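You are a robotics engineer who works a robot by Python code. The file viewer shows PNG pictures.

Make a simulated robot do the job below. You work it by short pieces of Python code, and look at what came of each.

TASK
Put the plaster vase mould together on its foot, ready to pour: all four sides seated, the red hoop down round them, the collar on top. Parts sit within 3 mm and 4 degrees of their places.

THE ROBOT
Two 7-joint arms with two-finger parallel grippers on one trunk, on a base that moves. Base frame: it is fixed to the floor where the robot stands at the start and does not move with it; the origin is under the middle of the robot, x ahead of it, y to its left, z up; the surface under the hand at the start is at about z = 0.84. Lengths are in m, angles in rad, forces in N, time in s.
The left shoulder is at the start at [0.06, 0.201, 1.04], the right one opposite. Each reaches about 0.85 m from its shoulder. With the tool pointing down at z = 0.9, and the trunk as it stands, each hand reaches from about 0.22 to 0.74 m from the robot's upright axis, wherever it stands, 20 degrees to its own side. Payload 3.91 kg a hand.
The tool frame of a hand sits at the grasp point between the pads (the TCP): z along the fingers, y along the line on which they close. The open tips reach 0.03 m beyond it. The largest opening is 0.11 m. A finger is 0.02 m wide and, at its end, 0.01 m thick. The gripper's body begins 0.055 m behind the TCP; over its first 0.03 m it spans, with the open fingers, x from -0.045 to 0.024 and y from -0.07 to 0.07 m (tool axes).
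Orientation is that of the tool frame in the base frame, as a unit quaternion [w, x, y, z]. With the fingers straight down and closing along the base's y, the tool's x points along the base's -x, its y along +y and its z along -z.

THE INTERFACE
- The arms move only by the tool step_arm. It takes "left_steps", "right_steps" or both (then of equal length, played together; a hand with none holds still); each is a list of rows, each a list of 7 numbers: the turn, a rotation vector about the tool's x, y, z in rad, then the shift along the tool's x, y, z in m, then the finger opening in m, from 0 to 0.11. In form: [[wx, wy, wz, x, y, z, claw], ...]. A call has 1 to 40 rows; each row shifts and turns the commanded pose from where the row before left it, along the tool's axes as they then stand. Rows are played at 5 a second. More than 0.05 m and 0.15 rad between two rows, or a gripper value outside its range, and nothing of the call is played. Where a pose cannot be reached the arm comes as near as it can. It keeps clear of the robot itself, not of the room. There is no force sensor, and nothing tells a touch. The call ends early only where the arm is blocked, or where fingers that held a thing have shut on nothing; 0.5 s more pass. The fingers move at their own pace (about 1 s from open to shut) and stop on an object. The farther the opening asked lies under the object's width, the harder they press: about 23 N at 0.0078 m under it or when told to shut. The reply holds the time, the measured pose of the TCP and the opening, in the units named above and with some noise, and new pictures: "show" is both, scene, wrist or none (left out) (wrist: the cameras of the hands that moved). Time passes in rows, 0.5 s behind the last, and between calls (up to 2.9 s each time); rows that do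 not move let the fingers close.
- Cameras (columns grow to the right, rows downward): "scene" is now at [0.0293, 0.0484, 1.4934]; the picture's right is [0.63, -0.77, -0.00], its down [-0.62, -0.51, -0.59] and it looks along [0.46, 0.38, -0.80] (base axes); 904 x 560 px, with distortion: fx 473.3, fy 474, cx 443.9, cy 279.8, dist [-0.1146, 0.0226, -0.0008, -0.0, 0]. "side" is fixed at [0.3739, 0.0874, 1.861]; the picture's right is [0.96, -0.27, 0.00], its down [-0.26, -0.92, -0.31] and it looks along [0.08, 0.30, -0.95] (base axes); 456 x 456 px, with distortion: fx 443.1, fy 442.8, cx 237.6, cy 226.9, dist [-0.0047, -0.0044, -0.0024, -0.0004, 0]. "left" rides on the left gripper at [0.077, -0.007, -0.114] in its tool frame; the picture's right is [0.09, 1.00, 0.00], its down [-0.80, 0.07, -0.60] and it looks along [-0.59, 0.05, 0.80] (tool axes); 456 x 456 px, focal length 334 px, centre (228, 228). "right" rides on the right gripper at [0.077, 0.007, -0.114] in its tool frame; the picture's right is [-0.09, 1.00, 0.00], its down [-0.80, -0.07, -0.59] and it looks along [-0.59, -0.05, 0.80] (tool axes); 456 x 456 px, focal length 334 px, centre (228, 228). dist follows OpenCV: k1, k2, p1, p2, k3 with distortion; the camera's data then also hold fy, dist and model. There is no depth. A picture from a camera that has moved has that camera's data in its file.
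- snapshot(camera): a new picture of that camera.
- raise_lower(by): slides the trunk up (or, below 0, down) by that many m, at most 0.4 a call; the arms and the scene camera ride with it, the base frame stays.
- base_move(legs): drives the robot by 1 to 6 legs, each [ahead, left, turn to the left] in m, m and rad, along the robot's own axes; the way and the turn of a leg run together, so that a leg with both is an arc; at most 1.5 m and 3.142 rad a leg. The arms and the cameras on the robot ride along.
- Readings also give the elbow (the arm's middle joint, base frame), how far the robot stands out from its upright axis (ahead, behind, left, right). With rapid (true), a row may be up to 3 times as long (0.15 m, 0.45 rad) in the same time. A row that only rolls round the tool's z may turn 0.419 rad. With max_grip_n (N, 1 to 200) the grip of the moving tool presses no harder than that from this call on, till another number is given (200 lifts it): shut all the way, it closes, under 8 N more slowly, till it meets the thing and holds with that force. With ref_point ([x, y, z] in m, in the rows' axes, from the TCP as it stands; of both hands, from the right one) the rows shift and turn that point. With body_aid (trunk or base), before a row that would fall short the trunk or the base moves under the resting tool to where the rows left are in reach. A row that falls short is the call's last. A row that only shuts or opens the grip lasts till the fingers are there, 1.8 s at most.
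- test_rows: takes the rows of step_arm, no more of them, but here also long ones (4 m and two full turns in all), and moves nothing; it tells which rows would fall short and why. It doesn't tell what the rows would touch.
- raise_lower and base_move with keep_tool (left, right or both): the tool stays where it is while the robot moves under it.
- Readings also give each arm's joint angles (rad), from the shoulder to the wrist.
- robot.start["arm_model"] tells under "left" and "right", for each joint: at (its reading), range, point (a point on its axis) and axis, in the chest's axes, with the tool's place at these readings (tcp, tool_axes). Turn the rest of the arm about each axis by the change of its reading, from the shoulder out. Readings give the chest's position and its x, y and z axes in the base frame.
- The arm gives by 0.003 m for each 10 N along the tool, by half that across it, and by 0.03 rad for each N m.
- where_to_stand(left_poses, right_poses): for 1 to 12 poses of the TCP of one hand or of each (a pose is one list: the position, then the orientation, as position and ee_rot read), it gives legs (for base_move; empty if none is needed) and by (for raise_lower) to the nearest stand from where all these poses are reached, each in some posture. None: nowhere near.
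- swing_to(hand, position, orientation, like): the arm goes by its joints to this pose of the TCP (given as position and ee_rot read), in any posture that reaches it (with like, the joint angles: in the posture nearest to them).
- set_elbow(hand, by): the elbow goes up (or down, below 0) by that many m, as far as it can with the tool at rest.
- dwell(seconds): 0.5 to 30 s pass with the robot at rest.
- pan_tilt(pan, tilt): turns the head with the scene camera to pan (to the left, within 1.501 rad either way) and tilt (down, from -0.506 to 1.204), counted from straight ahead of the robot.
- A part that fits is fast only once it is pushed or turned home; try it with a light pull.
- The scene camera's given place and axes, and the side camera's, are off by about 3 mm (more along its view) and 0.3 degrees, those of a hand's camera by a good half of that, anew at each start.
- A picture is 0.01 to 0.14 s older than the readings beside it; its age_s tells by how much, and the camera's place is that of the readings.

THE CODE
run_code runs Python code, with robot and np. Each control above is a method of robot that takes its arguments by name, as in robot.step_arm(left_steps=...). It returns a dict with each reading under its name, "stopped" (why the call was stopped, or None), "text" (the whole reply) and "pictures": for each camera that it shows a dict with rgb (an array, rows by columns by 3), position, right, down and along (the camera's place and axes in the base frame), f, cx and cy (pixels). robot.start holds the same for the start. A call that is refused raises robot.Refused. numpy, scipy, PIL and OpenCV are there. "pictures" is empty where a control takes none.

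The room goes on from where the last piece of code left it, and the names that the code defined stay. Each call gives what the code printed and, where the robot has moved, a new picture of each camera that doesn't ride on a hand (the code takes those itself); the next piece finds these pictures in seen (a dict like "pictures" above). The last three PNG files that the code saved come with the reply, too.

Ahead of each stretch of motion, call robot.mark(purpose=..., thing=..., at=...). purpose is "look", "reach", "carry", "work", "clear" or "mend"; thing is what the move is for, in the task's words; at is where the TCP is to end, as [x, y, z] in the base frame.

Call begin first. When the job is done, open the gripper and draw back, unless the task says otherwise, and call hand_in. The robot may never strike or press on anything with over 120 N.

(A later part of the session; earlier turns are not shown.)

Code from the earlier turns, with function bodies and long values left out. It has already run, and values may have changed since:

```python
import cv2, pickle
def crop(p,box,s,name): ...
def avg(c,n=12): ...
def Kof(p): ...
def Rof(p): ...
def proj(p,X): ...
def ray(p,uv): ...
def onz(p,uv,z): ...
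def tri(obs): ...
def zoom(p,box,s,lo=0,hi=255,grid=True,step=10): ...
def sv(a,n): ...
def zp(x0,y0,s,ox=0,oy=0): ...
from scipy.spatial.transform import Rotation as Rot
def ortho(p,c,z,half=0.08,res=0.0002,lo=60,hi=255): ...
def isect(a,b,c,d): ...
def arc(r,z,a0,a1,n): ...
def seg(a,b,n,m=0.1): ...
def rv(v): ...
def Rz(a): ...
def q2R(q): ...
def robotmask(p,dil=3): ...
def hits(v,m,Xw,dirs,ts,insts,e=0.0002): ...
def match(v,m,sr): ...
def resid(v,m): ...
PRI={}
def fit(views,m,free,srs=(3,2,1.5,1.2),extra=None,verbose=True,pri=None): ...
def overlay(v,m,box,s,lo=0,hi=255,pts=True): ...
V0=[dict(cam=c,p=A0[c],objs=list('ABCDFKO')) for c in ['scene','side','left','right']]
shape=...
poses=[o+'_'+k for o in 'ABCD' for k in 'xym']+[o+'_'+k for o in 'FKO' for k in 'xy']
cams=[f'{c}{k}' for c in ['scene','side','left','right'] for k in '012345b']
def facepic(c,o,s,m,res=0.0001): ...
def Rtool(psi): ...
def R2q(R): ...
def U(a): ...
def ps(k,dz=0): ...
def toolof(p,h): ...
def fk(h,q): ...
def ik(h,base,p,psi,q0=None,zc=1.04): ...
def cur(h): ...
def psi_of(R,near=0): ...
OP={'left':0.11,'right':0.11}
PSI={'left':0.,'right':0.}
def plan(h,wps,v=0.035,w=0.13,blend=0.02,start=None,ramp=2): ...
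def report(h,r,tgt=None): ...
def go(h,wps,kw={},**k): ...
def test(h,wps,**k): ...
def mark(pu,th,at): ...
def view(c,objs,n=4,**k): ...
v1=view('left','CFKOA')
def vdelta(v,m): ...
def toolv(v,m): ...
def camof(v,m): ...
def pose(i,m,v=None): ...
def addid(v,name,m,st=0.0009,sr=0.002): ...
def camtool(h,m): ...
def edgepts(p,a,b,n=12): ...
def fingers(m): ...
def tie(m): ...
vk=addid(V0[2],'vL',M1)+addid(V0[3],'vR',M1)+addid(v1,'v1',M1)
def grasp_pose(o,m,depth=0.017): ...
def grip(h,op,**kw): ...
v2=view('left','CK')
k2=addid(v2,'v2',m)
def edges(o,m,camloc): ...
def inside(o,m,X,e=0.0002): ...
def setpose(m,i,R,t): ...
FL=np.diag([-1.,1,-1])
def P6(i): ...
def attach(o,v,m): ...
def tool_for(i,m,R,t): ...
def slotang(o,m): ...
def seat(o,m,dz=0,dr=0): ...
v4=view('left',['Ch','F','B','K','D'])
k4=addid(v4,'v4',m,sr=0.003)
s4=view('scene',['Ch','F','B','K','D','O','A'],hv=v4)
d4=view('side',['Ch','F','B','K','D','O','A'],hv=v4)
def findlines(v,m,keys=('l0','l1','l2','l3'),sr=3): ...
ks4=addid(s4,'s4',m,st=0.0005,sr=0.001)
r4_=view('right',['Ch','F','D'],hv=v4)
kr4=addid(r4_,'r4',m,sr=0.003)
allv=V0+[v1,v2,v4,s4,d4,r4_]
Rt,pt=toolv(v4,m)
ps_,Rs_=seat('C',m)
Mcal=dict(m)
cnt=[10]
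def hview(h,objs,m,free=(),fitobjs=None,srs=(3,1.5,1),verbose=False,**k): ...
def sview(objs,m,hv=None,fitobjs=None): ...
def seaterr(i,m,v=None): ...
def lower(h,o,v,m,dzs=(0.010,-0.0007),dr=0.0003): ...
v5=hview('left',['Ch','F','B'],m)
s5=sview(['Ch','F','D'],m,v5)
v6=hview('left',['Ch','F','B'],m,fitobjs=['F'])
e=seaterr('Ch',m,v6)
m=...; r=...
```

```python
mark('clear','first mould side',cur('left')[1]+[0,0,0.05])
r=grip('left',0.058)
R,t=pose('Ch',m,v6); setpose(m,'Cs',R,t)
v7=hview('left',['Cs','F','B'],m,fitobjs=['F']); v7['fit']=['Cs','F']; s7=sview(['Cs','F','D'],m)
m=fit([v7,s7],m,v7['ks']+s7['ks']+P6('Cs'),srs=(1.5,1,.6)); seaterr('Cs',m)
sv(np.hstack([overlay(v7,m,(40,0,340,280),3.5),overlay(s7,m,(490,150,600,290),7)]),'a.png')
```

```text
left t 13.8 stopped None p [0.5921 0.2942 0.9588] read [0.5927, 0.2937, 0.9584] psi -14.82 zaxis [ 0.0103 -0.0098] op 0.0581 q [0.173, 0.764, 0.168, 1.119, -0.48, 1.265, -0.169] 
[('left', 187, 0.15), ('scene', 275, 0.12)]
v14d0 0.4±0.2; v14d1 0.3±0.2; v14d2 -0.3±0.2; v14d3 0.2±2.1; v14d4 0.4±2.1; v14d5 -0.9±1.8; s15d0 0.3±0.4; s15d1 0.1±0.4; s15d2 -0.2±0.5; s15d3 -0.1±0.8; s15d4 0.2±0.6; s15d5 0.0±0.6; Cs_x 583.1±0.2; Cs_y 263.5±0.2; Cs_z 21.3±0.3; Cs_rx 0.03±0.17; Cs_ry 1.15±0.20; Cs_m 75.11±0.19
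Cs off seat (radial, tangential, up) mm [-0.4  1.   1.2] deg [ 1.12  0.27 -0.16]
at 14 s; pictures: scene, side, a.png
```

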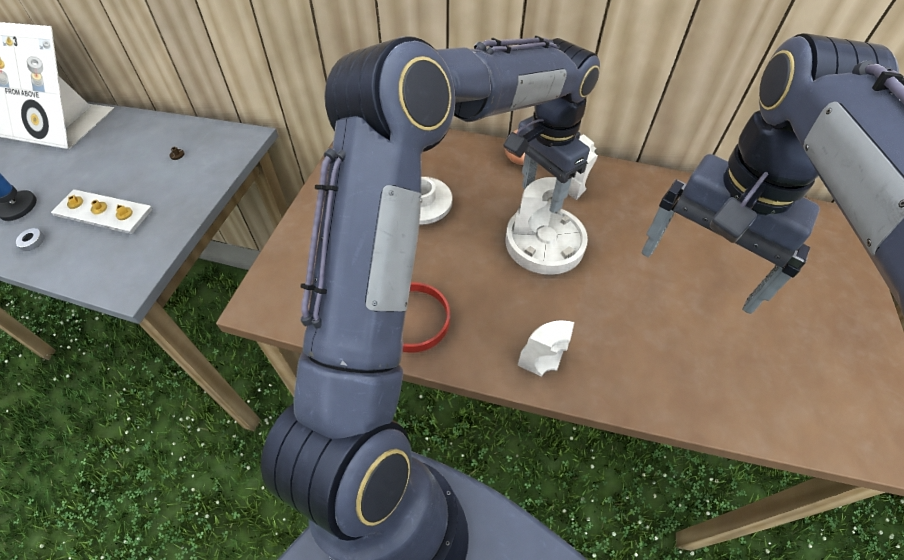

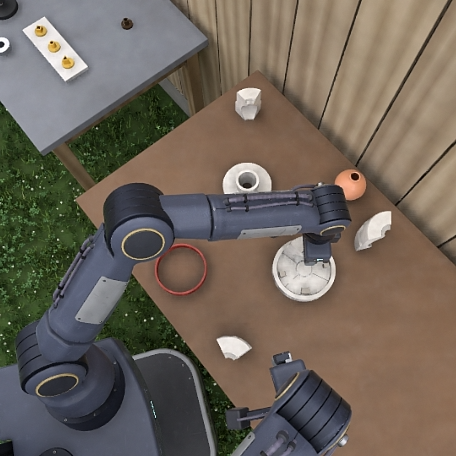

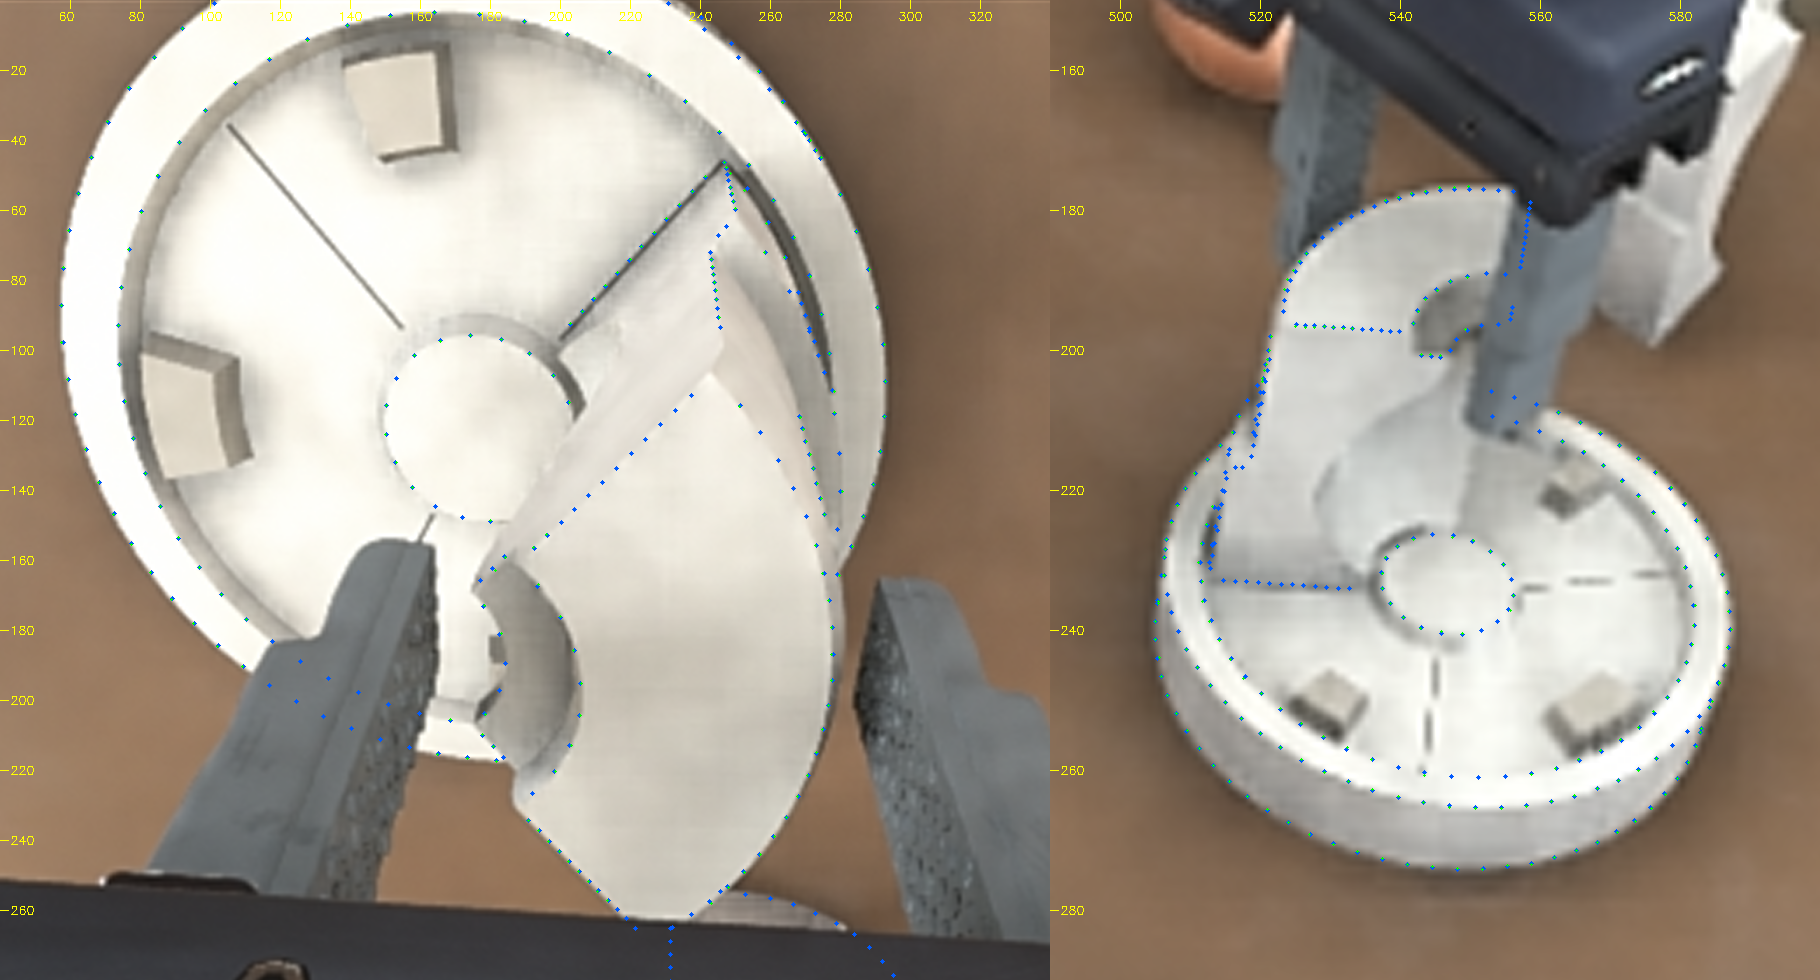

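```python
_match0=match
def match(v,m,sr):
    _match0(v,m,sr)
    for i in list(v['m']):
        if i[0] in 'ABCD' and len(i)>1 and 'F' in v['objs']:
            X=edges(i[0],m,np.array([1.,0,1]))[0]; idx,uv,n,sil=v['m'][i]; k=(X[idx,2]>0.008)|sil
            if k.sum(): v['m'][i]=(idx[k],uv[k],n[k],sil[k])
            else: del v['m'][i]
R0,p0=cur('left'); tg=np.array([0.545,0.52,1.04])
mark('clear','first mould side',tg)
r=go('left',[(p0+[0,0,0.05],R0,0.058),(p0+[-0.005,0.025,0.08],None,0.06),(tg,m['A_m']-np.pi/2,0.07)],blend=0.012)
s8=sview(['Cs','F','D','B','O'],m); d8=view('side',['Cs','F','D','B','O'])
m=fit([v7,s8,d8],m,v7['ks']+s8['ks']+P6('Cs')+['F_x','F_y'],srs=(1.5,1)); seaterr('Cs',m)
sv(np.hstack([overlay(d8,m,(260,220,350,310),980/90)[:980],overlay(s8,m,(490,150,600,290),7)]),'a.png')
```

```text
left t 16.5 stopped None p [0.5473 0.5189 1.0394] read [0.5485, 0.5208, 1.0387] psi -9.13 zaxis [-0.0019  0.005 ] op 0.0681 q [0.475, 0.742, 0.112, 0.663, -0.403, 1.593, -0.599] err mm [ 2.3 -1.1 -0.6]
[('left', 177, 0.14), ('scene', 520, 0.11), ('side', 465, 0.18)]
v14d0 0.5±0.2; v14d1 0.6±0.2; v14d2 -0.3±0.2; v14d3 -0.5±1.8; v14d4 0.3±2.0; v14d5 -0.4±1.8; s16d0 0.2±0.3; s16d1 -0.3±0.4; s16d2 0.0±0.5; s16d3 0.4±0.6; s16d4 0.1±0.5; s16d5 0.3±0.4; Cs_x 584.3±0.6; Cs_y 264.1±0.2; Cs_z 20.9±0.3; Cs_rx 0.32±0.18; Cs_ry 0.46±0.33; Cs_m 75.31±0.17; F_x 584.4±0.1; F_y 263.8±0.1
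Cs off seat (radial, tangential, up) mm [0.3 0.2 1.2] deg [ 0.53 -0.19  0.03]
at 16 s; pictures: scene, side, a.png
```

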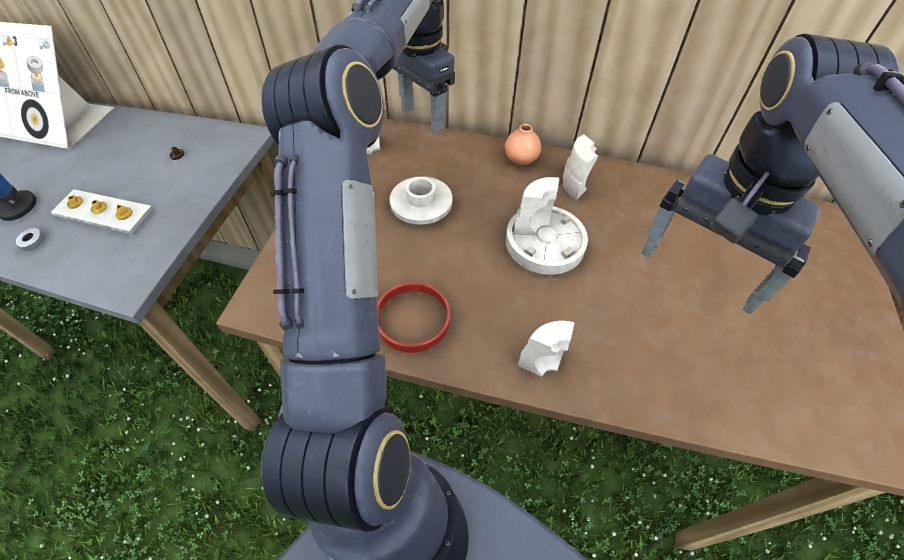

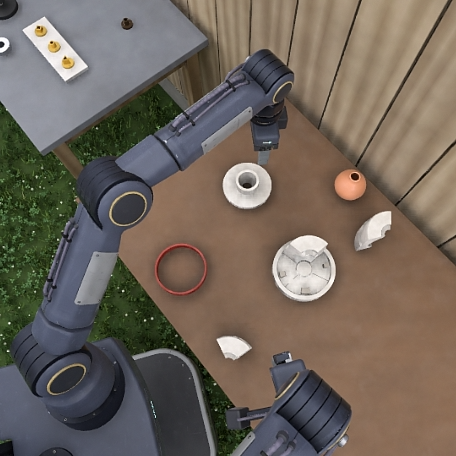

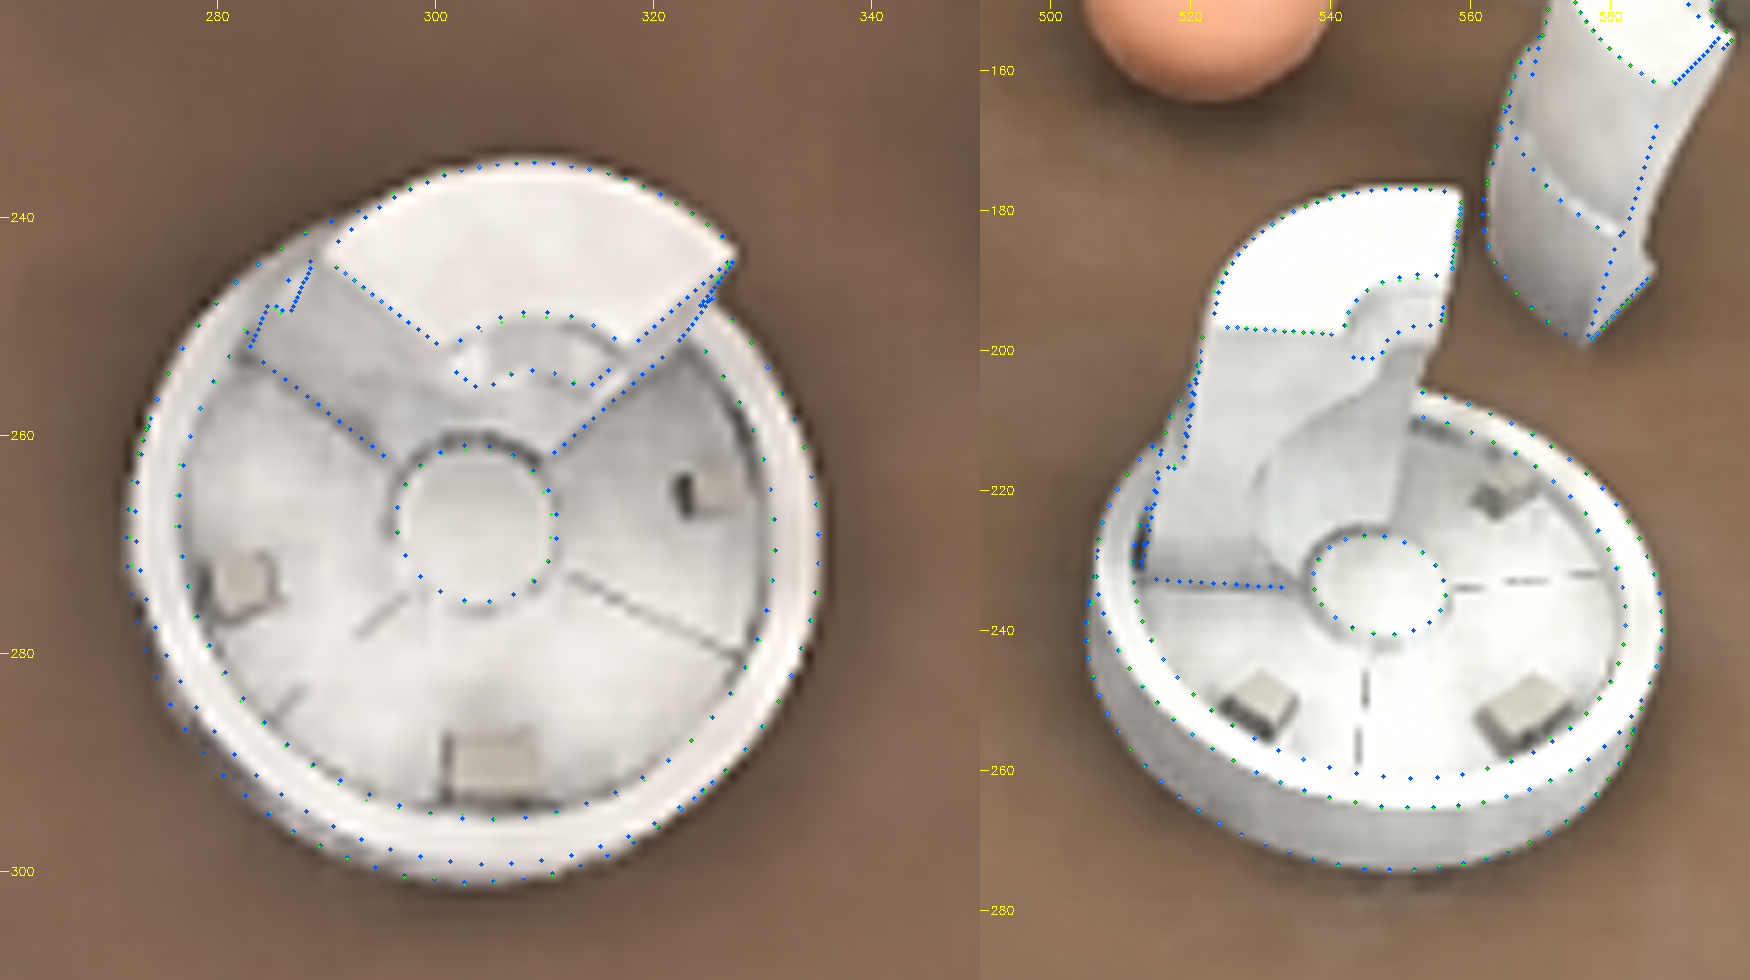

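```python
gA,wA=grasp_pose('A',m)
mark('reach','narrow mould side',gA)
r=robot.base_move(legs=[[0.015,0.15,0.0]]); print(r['text'])
v9=view('left',['A','K']); s9=sview(['Cs','F','D','B','O','K'],m); r9=view('right',['Cs','F','D','B','O'])
sv(overlay(s9,m,(300,80,750,460),3),'a.png'); sv(np.vstack([overlay(v9,m,(0,0,456,270),2.5),overlay(r9,m,(0,0,456,270),2.5)]),'b.png')
```

```text
t: 22.2
left_position: [0.5619, 0.6487, 1.0386]
left_ee_rot: [0.0, 0.082, 0.997, 0.003]
left_opening: 0.0681
left_joint angles: [0.475, 0.74, 0.112, 0.665, -0.403, 1.592, -0.597]
left_elbow: [0.2759, 0.5143, 1.2395]
right_position: [0.4586, 0.1537, 1.1159]
right_ee_rot: [-0.001, 0.002, 1.0, -0.001]
right_opening: 0.11
right_joint angles: [-0.965, 0.646, -0.49, 1.262, -0.012, 1.477, 0.538]
right_elbow: [0.1868, -0.0071, 1.3511]
trunk travel left (down, up): [-0.483, 0.107]
robot x, y, heading: [0.0162, 0.1296, -0.002]
stands out: [0.598, 0.287, 0.578, 0.296]
chest position: [0.0159, 0.1321, 1.0388]
chest axes: [[1.0, -0.0032, -0.0021], [0.0032, 1.0, -0.0014], [0.0021, 0.0013, 1.0]]
head pan, tilt: [0.686, 0.932]
stopped in leg 1: the robot was blocked (the scanner: something stands in the base's way); the commanded pose is now the measured one
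at 22 s; pictures: scene, side, a.png, b.png
```

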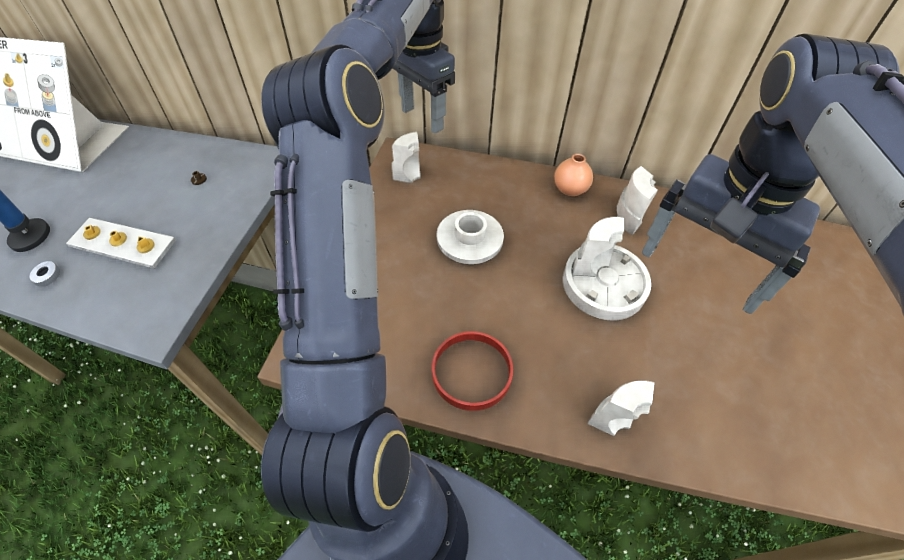

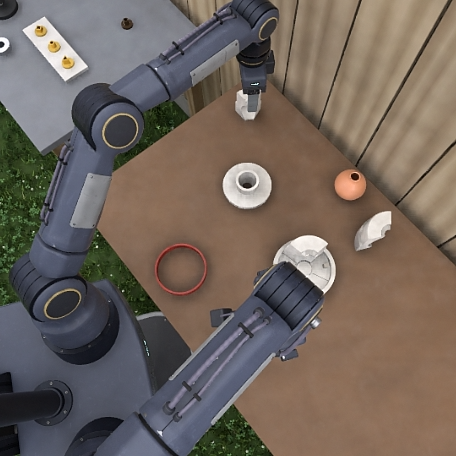

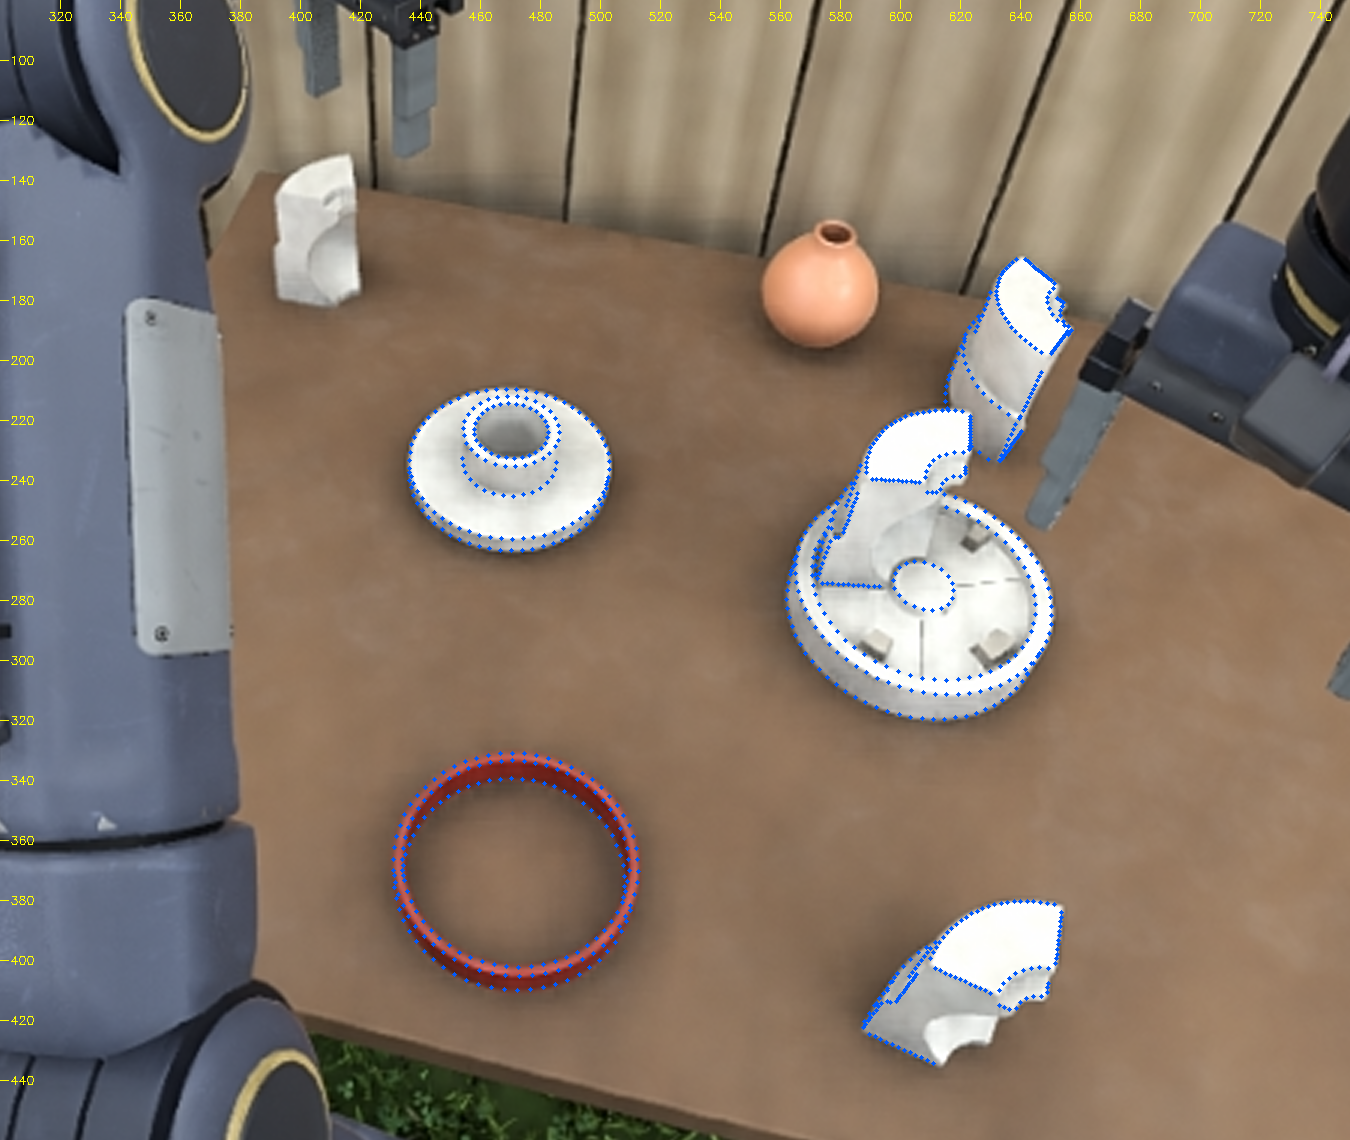

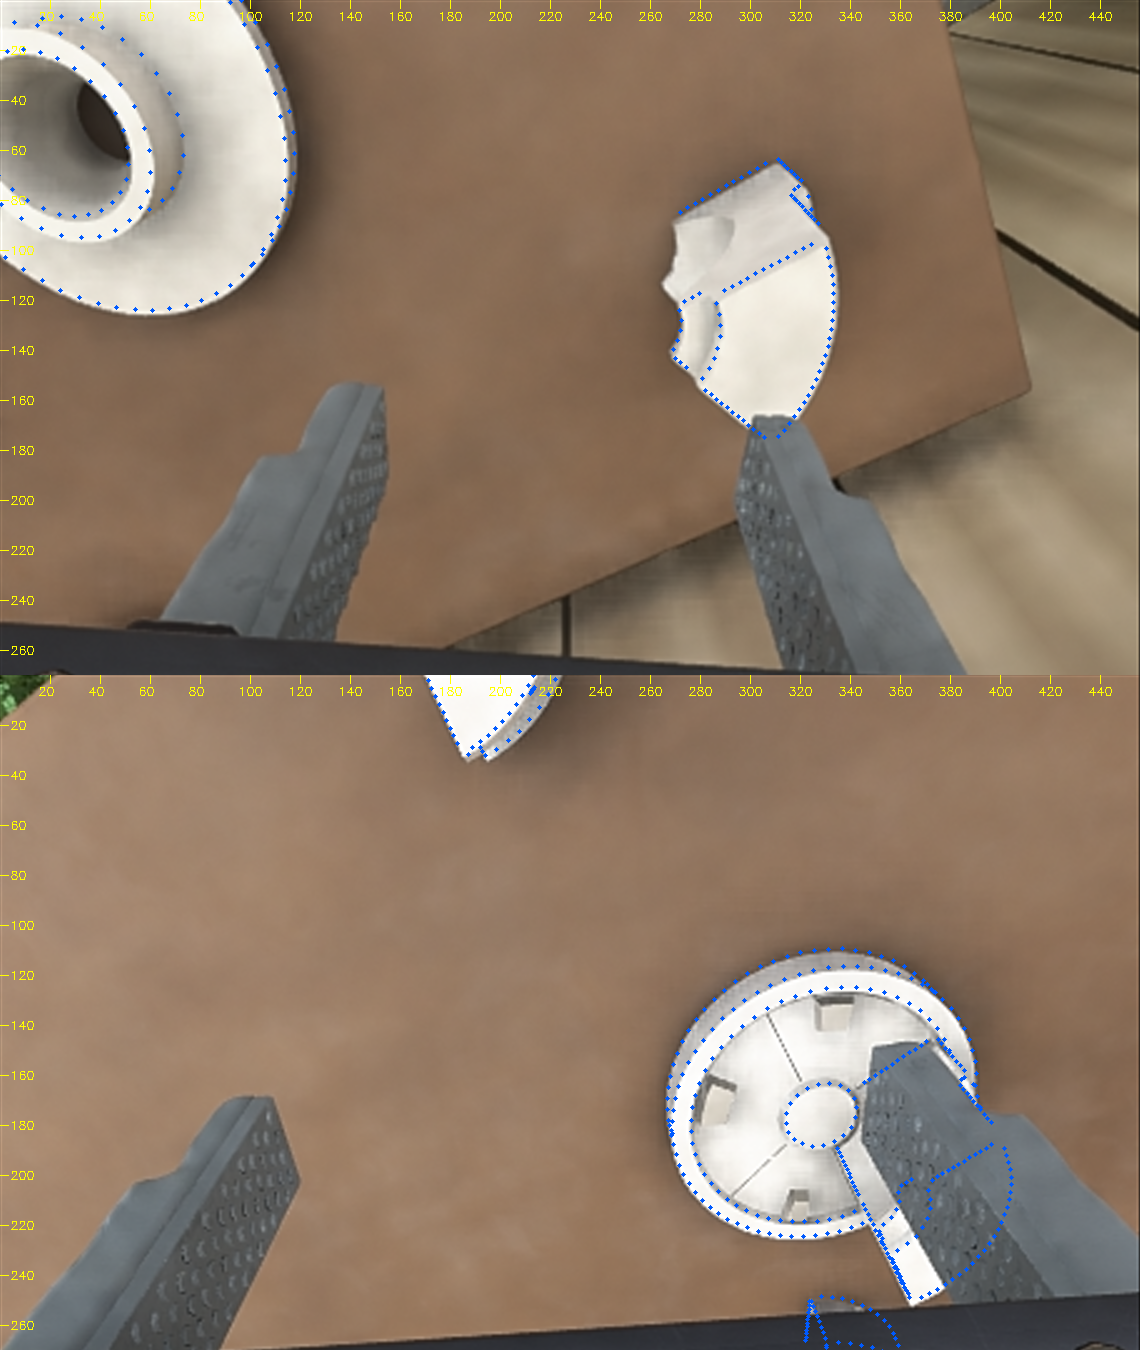

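```python
k9=addid(v9,'v9',m,st=0.0015,sr=0.003); kr9=addid(r9,'r9',m,st=0.0015,sr=0.003); s9['objs'].append('A')
for k in s9['ks']: PRI[k]=(0,PRI[k][1]*2.5)
m=fit([v9,r9,s9],m,k9+kr9+s9['ks'],srs=(2,1.2),verbose=False); findlines(r9,m,keys=('l2','l3'))
m=fit([V0[0],V0[1],v9,r9,s9],m,k9+kr9+s9['ks']+['A_x','A_y','A_m','D_x','D_y','D_m']+P6('Cs'),srs=(1.2,1)); seaterr('Cs',m)
def grasp_pose(o,m,depth=0.018):
    h=m[o+'_h']; xin=max(m['r4']*np.cos(h)+0.0002,np.sqrt(m['r4']**2-0.0097**2)); xo=m['R2c']
    return np.array([m[o+'_x'],m[o+'_y'],m['zt']+m[o+'_z']+m['H']+m['fz']-depth])+(xin+xo)/2*U(m[o+'_m']),xo-xin
gA,wA=grasp_pose('A',m); pA=m['A_m']-np.pi/2; gD,wD=grasp_pose('D',m); pD=m['D_m']-np.pi/2; print(gA,wA,gD,wD)
WL=[(gA+[0,0,0.03],pA,0.066),(gA,pA,0.06)]; WR=[(gD+[0.004,0,0.07],pD,0.075),(gD+[0,0,0.035],pD,0.068)]
test('left',WL+[(gA+[-0.003,-0.003,0.025],pA,None),(gA+[-0.01,-0.05,0.065],pA,None)],start=toolv(v9,m),blend=0.006,v=0.025); test('right',WR,start=toolv(r9,m))
```

```text
[('scene', 831, 0.11), ('side', 756, 0.16), ('left', 163, 0.15), ('right', 218, 0.15), ('scene', 769, 0.11)]
v9d0 -1.6±0.3; v9d1 -0.8±0.3; v9d2 -0.1±0.3; v9d3 2.0±1.5; v9d4 0.1±1.6; v9d5 1.3±0.9; r9d0 -0.9±0.4; r9d1 0.2±0.5; r9d2 0.4±0.5; r9d3 -0.8±2.2; r9d4 2.3±2.0; r9d5 2.5±1.0; s17d0 -0.4±0.4; s17d1 0.4±0.5; s17d2 0.1±0.6; s17d3 -0.4±0.6; s17d4 -0.2±0.8; s17d5 0.2±0.4; A_x 571.8±0.2; A_y 669.7±0.1; A_m 80.23±0.24; D_x 361.8±0.2; D_y 105.3±0.1; D_m 60.76±0.20; Cs_x 585.2±1.5; Cs_y 264.4±0.6; Cs_z 20.8±1.3; Cs_rx 0.53±0.35; Cs_ry 0.01±0.49; Cs_m 75.47±0.33
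Cs off seat (radial, tangential, up) mm [ 0.8 -0.5  1.2] deg [ 0.14 -0.51  0.2 ]
[0.5774 0.7024 0.9394] 0.044325807303514916 [0.3777 0.1338 0.9394] 0.04529688698979495
11 rows: every row is in reach
7 rows: every row is in reach
at 22 s; pictures: scene, side
```

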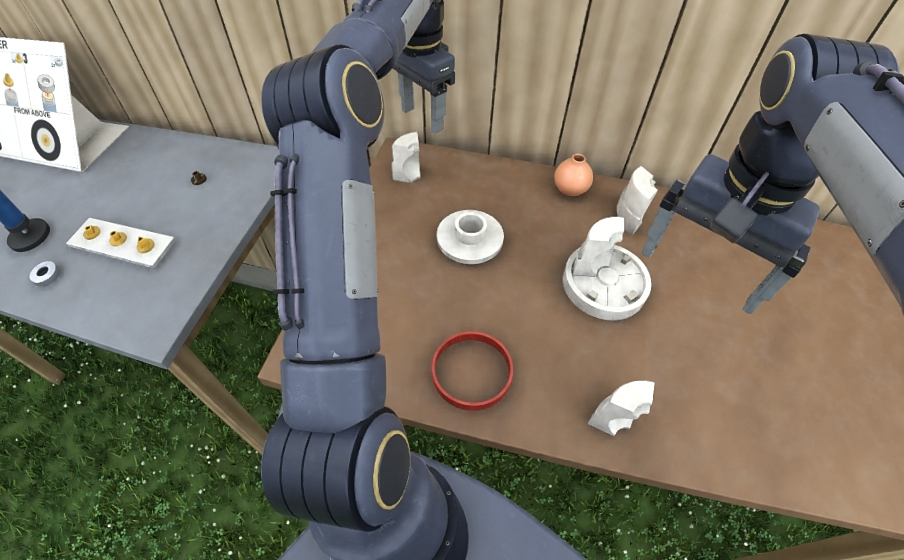

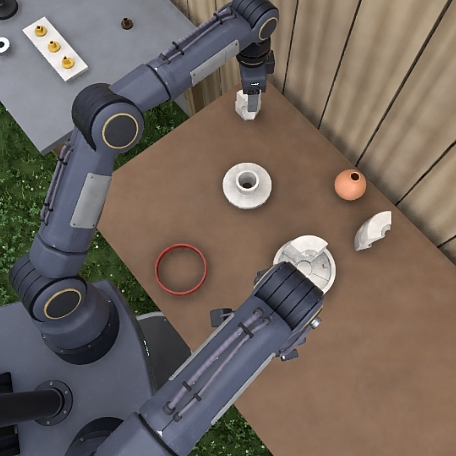

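```python
def go2(WL,WR,kl={},kr={}):
    a,Za=plan('left',WL,**kl); b,Zb=plan('right',WR,**kr); n=max(len(a),len(b))
    a+=[[0,0,0,0,0,0,a[-1][6]]]*(n-len(a)); b+=[[0,0,0,0,0,0,b[-1][6]]]*(n-len(b))
    r=robot.step_arm(left_steps=a,right_steps=b)
    for h,rows,Z in (('left',a,Za),('right',b,Zb)): OP[h]=rows[-1][6]; PSI[h]=Z[-1,3]; report(h,r,Z[-1,:3])
    return r
mark('reach','narrow mould side',gA)
r=go2([(gA+[-0.001,-0.003,0.045],pA,0.068),(gA+[0,0,0.028],pA,0.068)],WR,dict(start=toolv(v9,m),blend=0.006,v=0.02),dict(start=toolv(r9,m)))
va=hview('left',['A','K'],m,free=['A_m'],verbose=True)
gA,wA=grasp_pose('A',m); pA=m['A_m']-np.pi/2
Rt,pt=toolv(va,m); e=Rt.T@(gA-pt)*1000; print('to grasp in tool',e)
if r['stopped'] is None and np.abs(e[:2]).max()<5:
    r=go('left',[(gA+[0,0,0.015],pA,0.062),(gA,pA,0.057)],start=toolv(va,m),v=0.012,blend=0.004,ramp=1)
    vb=hview('left',['A'],m,verbose=True); Rt,pt=toolv(vb,m); e=Rt.T@(gA-pt)*1000; print('grasp error in tool',e)
    if np.abs(e[:2]).max()<1.5: r=grip('left',wA-0.009)
    sv(np.hstack([overlay(vb,m,(120,20,340,290),3),zoom(avg('left',2),(120,20,340,290),3,step=20)]),'a.png')
```

```text
left t 25.1 stopped None p [0.5805 0.7014 0.9662] read [0.5804, 0.7008, 0.9668] psi -9.81 zaxis [ 0.    -0.005] op 0.0681 q [0.56, 0.988, 0.108, 0.367, -0.391, 1.606, -0.73] err mm [ 3.1 -0.9 -1.2]
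right t 25.1 stopped None p [0.3785 0.1353 0.9748] read [0.3775, 0.1333, 0.9754] psi -29.39 zaxis [-0.0026 -0.0044] op 0.0674 q [-1.117, 0.613, -0.588, 1.85, 0.038, 0.963, 1.068] err mm [0.8 1.5 0.4]
[('left', 98, 0.23)]
v18d0 -2.2±0.2; v18d1 1.5±0.1; v18d2 0.5±0.2; v18d3 0.1±1.1; v18d4 0.4±1.9; v18d5 -0.7±2.6; A_m 79.96±0.25
to grasp in tool [ 0.6107 -0.5358 27.3308]
left t 26.7 stopped None p [0.5789 0.7003 0.9398] read [0.5802, 0.7021, 0.9394] psi -9.84 zaxis [-0.0029  0.0036] op 0.0568 q [0.574, 0.981, 0.103, 0.468, -0.393, 1.513, -0.707] err mm [ 1.3 -2.   0.3]
[('left', 97, 0.24)]
v19d0 -1.5±0.2; v19d1 1.5±0.1; v19d2 0.4±0.2; v19d3 -0.6±1.4; v19d4 -3.2±2.2; v19d5 -1.6±2.2
grasp error in tool [-0.0998  0.5396  0.7264]
left t 27.5 stopped None p [0.5804 0.7012 0.941 ] read [0.5799, 0.7001, 0.94] psi -9.83 zaxis [-0.0036  0.0014] op 0.0435 q [0.574, 0.984, 0.103, 0.457, -0.391, 1.524, -0.71]
at 28 s; pictures: scene, side, a.png
```

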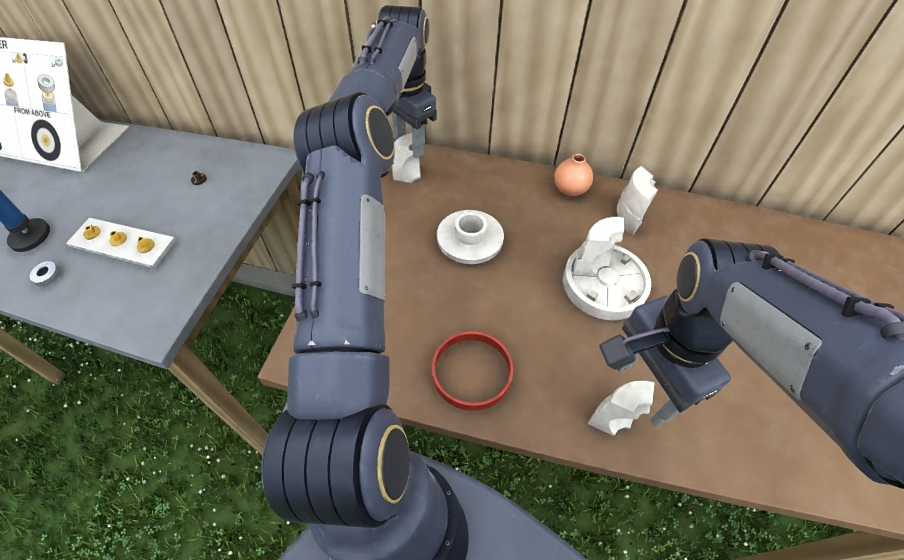

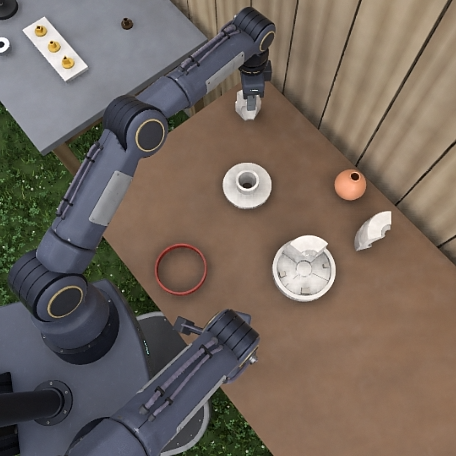

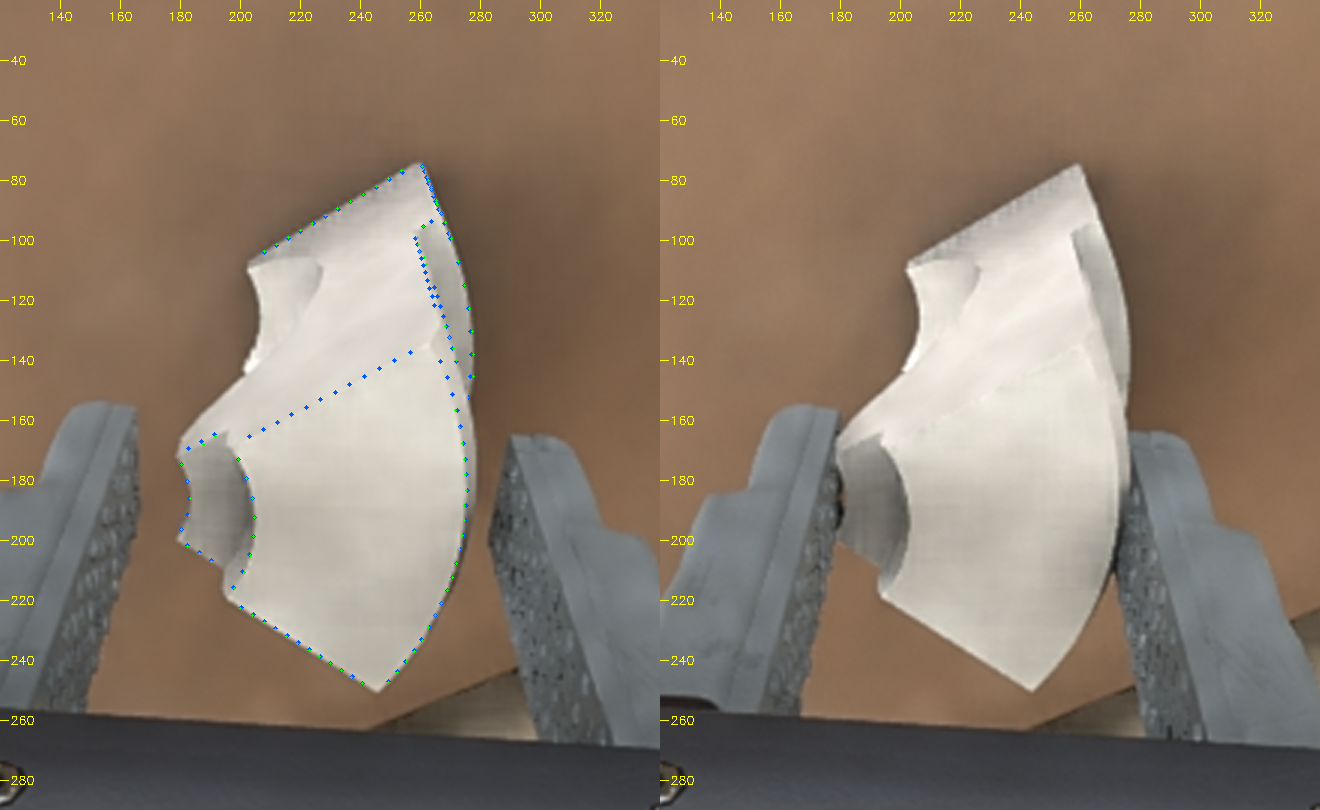

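```python
def held(h,o,vb,m):
    attach(o,vb,m); v=view(h,[o+'h']); m.update(fit([v],m,P6(o+'h'),srs=(1.5,1),pri={o+'h_z':(m[o+'h_z'],0.001),o+'h_rx':(m[o+'h_rx'],0.006),o+'h_ry':(m[o+'h_ry'],0.006)})); return v
def cloud(o,m):
    X=edges(o,m,np.array([1.,0,1]))[0]
    if o in 'ABCD': X=X[np.abs(np.arctan2(X[:,1],X[:,0]))<=m[o+'_h']+0.03]
    return X
from scipy.spatial import cKDTree
def solid(i,m,step=0.002):
    g=np.arange(-.074,.074,step); X=np.array(np.meshgrid(g,g,np.arange(0.0005,.09,step))).reshape(3,-1).T; X=X[inside(i[0],m,X,0)]
    R,t=pose(i,m); return X@R.T+t
def clearance(o,Z,m,others):
    tr=cKDTree(np.vstack([solid(i,m) for i in others])); i=o+'h'
    Xl=cloud(o,m)@(rv([m[i+'_rx'],m[i+'_ry'],0])@Rz(m[i+'_m'])).T+[m[i+'_x'],m[i+'_y'],m[i+'_z']]
    ZZ=np.array([np.interp(np.arange(0,len(Z)-.99,.5),np.arange(len(Z)),Z[:,j]) for j in range(8)]).T
    return np.array([tr.query(Xl@(Rtool(z[3])@rv(z[4:7])@FL).T+z[:3])[0].min()*1000 for z in ZZ]).round(0)
vh=held('left','A',vb,m)
R0,p0=cur('left'); ps_,Rs_=seat('A',m); aw=U(m['l0']-np.pi/2)
W=[(p0+[-0.002,-0.002,0.025],R0,None),(p0+[-0.005,-0.06,0.075],None,None),(np.array([0.595,0.45,ps_[2]+0.118]),None,None),(ps_+0.025*aw+[0,0,0.122],Rs_,None),(ps_+0.014*aw+[0,0,0.06],Rs_,None),(ps_+0.006*aw+[0,0,0.017],Rs_,None)]
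rows,Z=plan('left',W,blend=0.01); print(clearance('A',Z,m,['Cs','F','K','B']))
tr_=test('left',W,blend=0.01)
if 'every row' in tr_['text'] and clearance('A',Z,m,['Cs','F','K','B']).min()>4:
    mark('carry','narrow mould side',ps_)
    r=go('left',W,blend=0.01)
    vc=hview('left',['Ah','Cs','F'],m,fitobjs=['F','Cs'],verbose=True); seaterr('Ah',m,vc)
    sc=sview(['Ah','Cs','F','O'],m,vc); m=fit([sc],m,sc['ks'],srs=(1.5,1),verbose=False)
    sv(np.hstack([overlay(vc,m,(40,0,340,280),3.5),overlay(sc,m,(555,185,665,325),7)]),'a.png')
```

```text
[('left', 79, 0.22)]
Ah_x 0.6±0.1; Ah_y -33.0±0.1; Ah_z -101.6±0.3; Ah_rx 0.26±0.11; Ah_ry 0.17±0.17; Ah_m 89.93±0.21
[133. 132. 132. 128. 124. 115. 107. 100.  95.  90.  86.  83.  78.  76.  76.  78.  83.  89.  96. 103. 109.  93.  77.  62.  49.  37.  31.  31.  31.
  31.  32.  30.  34.  23.  19.  16.  13.  11.   9.   8.   7.]
20 rows: every row is in reach
left t 32.0 stopped None p [0.6177 0.252  0.9768] read [0.6183, 0.252, 0.9762] psi -98.76 zaxis [-0.0013 -0.0047] op 0.0435 q [-0.054, 0.911, 0.354, 1.028, -0.62, 1.388, -1.269] err mm [-2.5 -2.2 -1.3]
[('left', 147, 0.22)]
v20d0 1.8±0.1; v20d1 2.7±0.1; v20d2 -1.4±0.2; v20d3 -0.7±0.9; v20d4 5.1±0.9; v20d5 -1.3±1.7
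Ah off seat (radial, tangential, up) mm [ 2.5 -5.  14.3] deg [-0.19  0.06 -0.23]
at 32 s; pictures: scene, side, a.png
```

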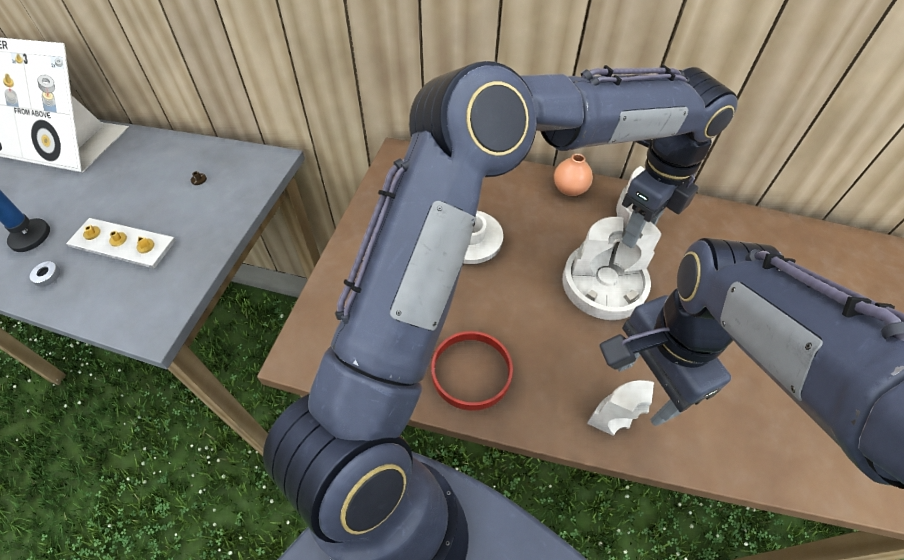

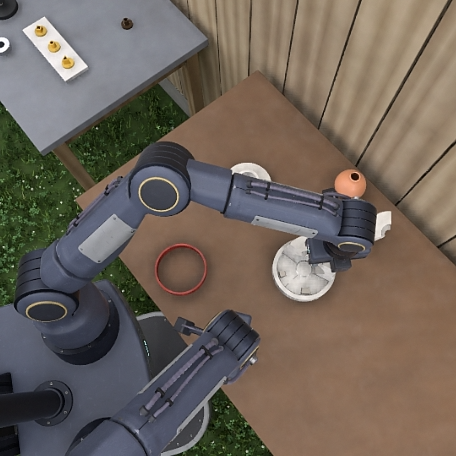

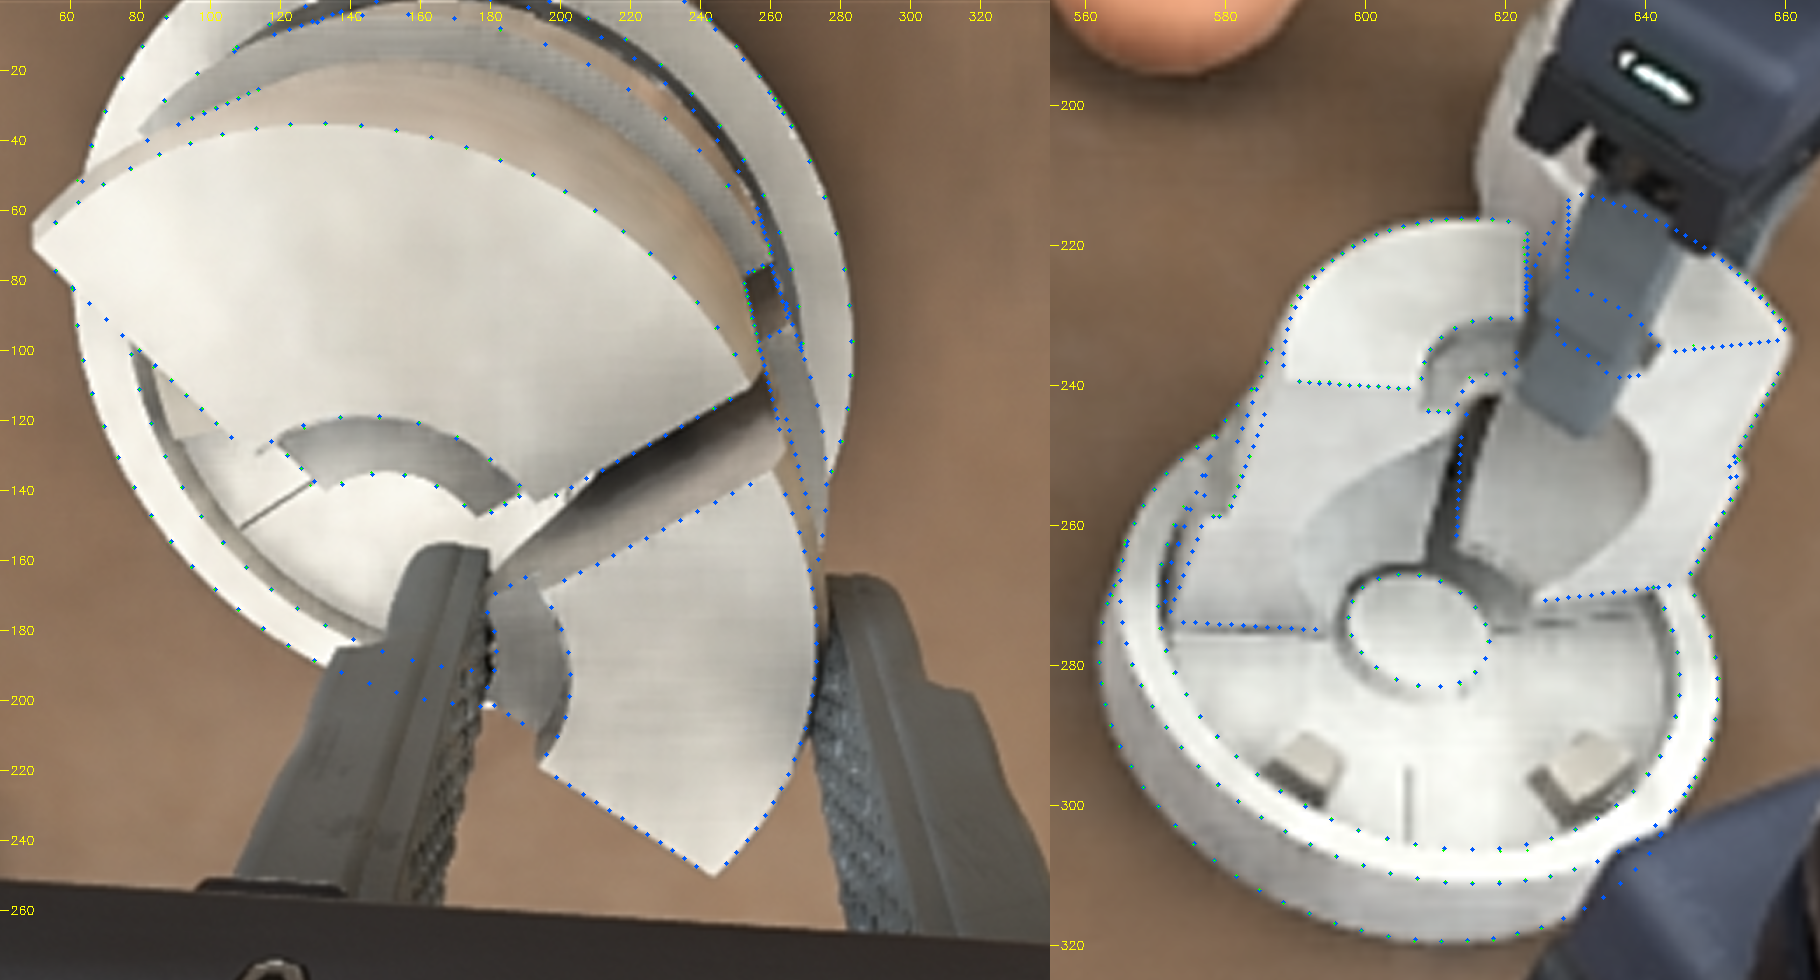

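```python
vc['fit']=['F','Cs','Ah']
m=fit([v7,s8,d8,s9,r9,vc,sc],m,v7['ks']+s8['ks']+s9['ks']+kr9+vc['ks']+sc['ks']+P6('Cs')+P6('Ah'),srs=(1.2,1),pri={k:(m[k],0.0003 if k[-2]=='_' and k[-1]!='m' else 0.003) for k in P6('Ah')}); seaterr('Cs',m); seaterr('Ah',m,vc)
def withlines(v,m,box,s,**k):
    z=overlay(v,m,box,s,**k); q=camof(v,m); R,t=pose('F',m)
    for k in ('l0','l1','l2','l3'):
        for u in proj(q,(np.linspace(.02,.06,6)[:,None]*U(m[k])+[0,0,m['fl']])@R.T+t): cv2.circle(z,(int(round((u[0]-box[0])*s)),int(round((u[1]-box[1])*s))),2,(255,0,0),-1)
    return z
sv(np.hstack([withlines(s9,m,(560,245,625,305),14,lo=80),withlines(sc,m,(560,245,625,305),14,lo=80)]),'a.png')
```

```text
[('left', 175, 0.18), ('scene', 521, 0.11), ('side', 467, 0.18), ('scene', 767, 0.11), ('right', 218, 0.15), ('left', 210, 0.2), ('scene', 373, 0.11)]
v14d0 0.5±0.2; v14d1 0.5±0.1; v14d2 -0.2±0.1; v14d3 0.5±1.2; v14d4 -0.2±1.8; v14d5 -0.9±1.6; s16d0 0.1±0.3; s16d1 -0.2±0.4; s16d2 -0.1±0.5; s16d3 0.3±0.6; s16d4 0.0±0.5; s16d5 0.2±0.4; s17d0 -0.4±0.4; s17d1 0.3±0.5; s17d2 0.0±0.5; s17d3 -0.2±0.6; s17d4 -0.2±0.7; s17d5 0.1±0.3; r9d0 -1.0±0.4; r9d1 0.2±0.4; r9d2 0.3±0.5; r9d3 -0.8±1.7; r9d4 2.0±1.8; r9d5 2.6±0.7; v20d0 1.3±0.2; v20d1 2.6±0.1; v20d2 -1.1±0.2; v20d3 -0.4±1.3; v20d4 1.3±1.9; v20d5 -1.7±1.9; s21d0 -0.1±0.4; s21d1 0.0±0.5; s21d2 -0.1±0.4; s21d3 0.5±0.7; s21d4 0.2±0.6; s21d5 0.1±0.5; Cs_x 584.8±0.2; Cs_y 264.3±0.1; Cs_z 20.9±0.2; Cs_rx 0.50±0.11; Cs_ry -0.04±0.16; Cs_m 75.34±0.11; Ah_x 0.7±0.2; Ah_y -32.9±0.1; Ah_z -101.5±0.2; Ah_rx 0.34±0.10; Ah_ry 0.10±0.11; Ah_m 90.08±0.12
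Cs off seat (radial, tangential, up) mm [ 0.6 -0.2  1.4] deg [ 0.09 -0.49  0.06]
Ah off seat (radial, tangential, up) mm [ 2.5 -5.  14.7] deg [-0.21 -0.23 -0.1 ]
at 32 s; pictures: a.png
```

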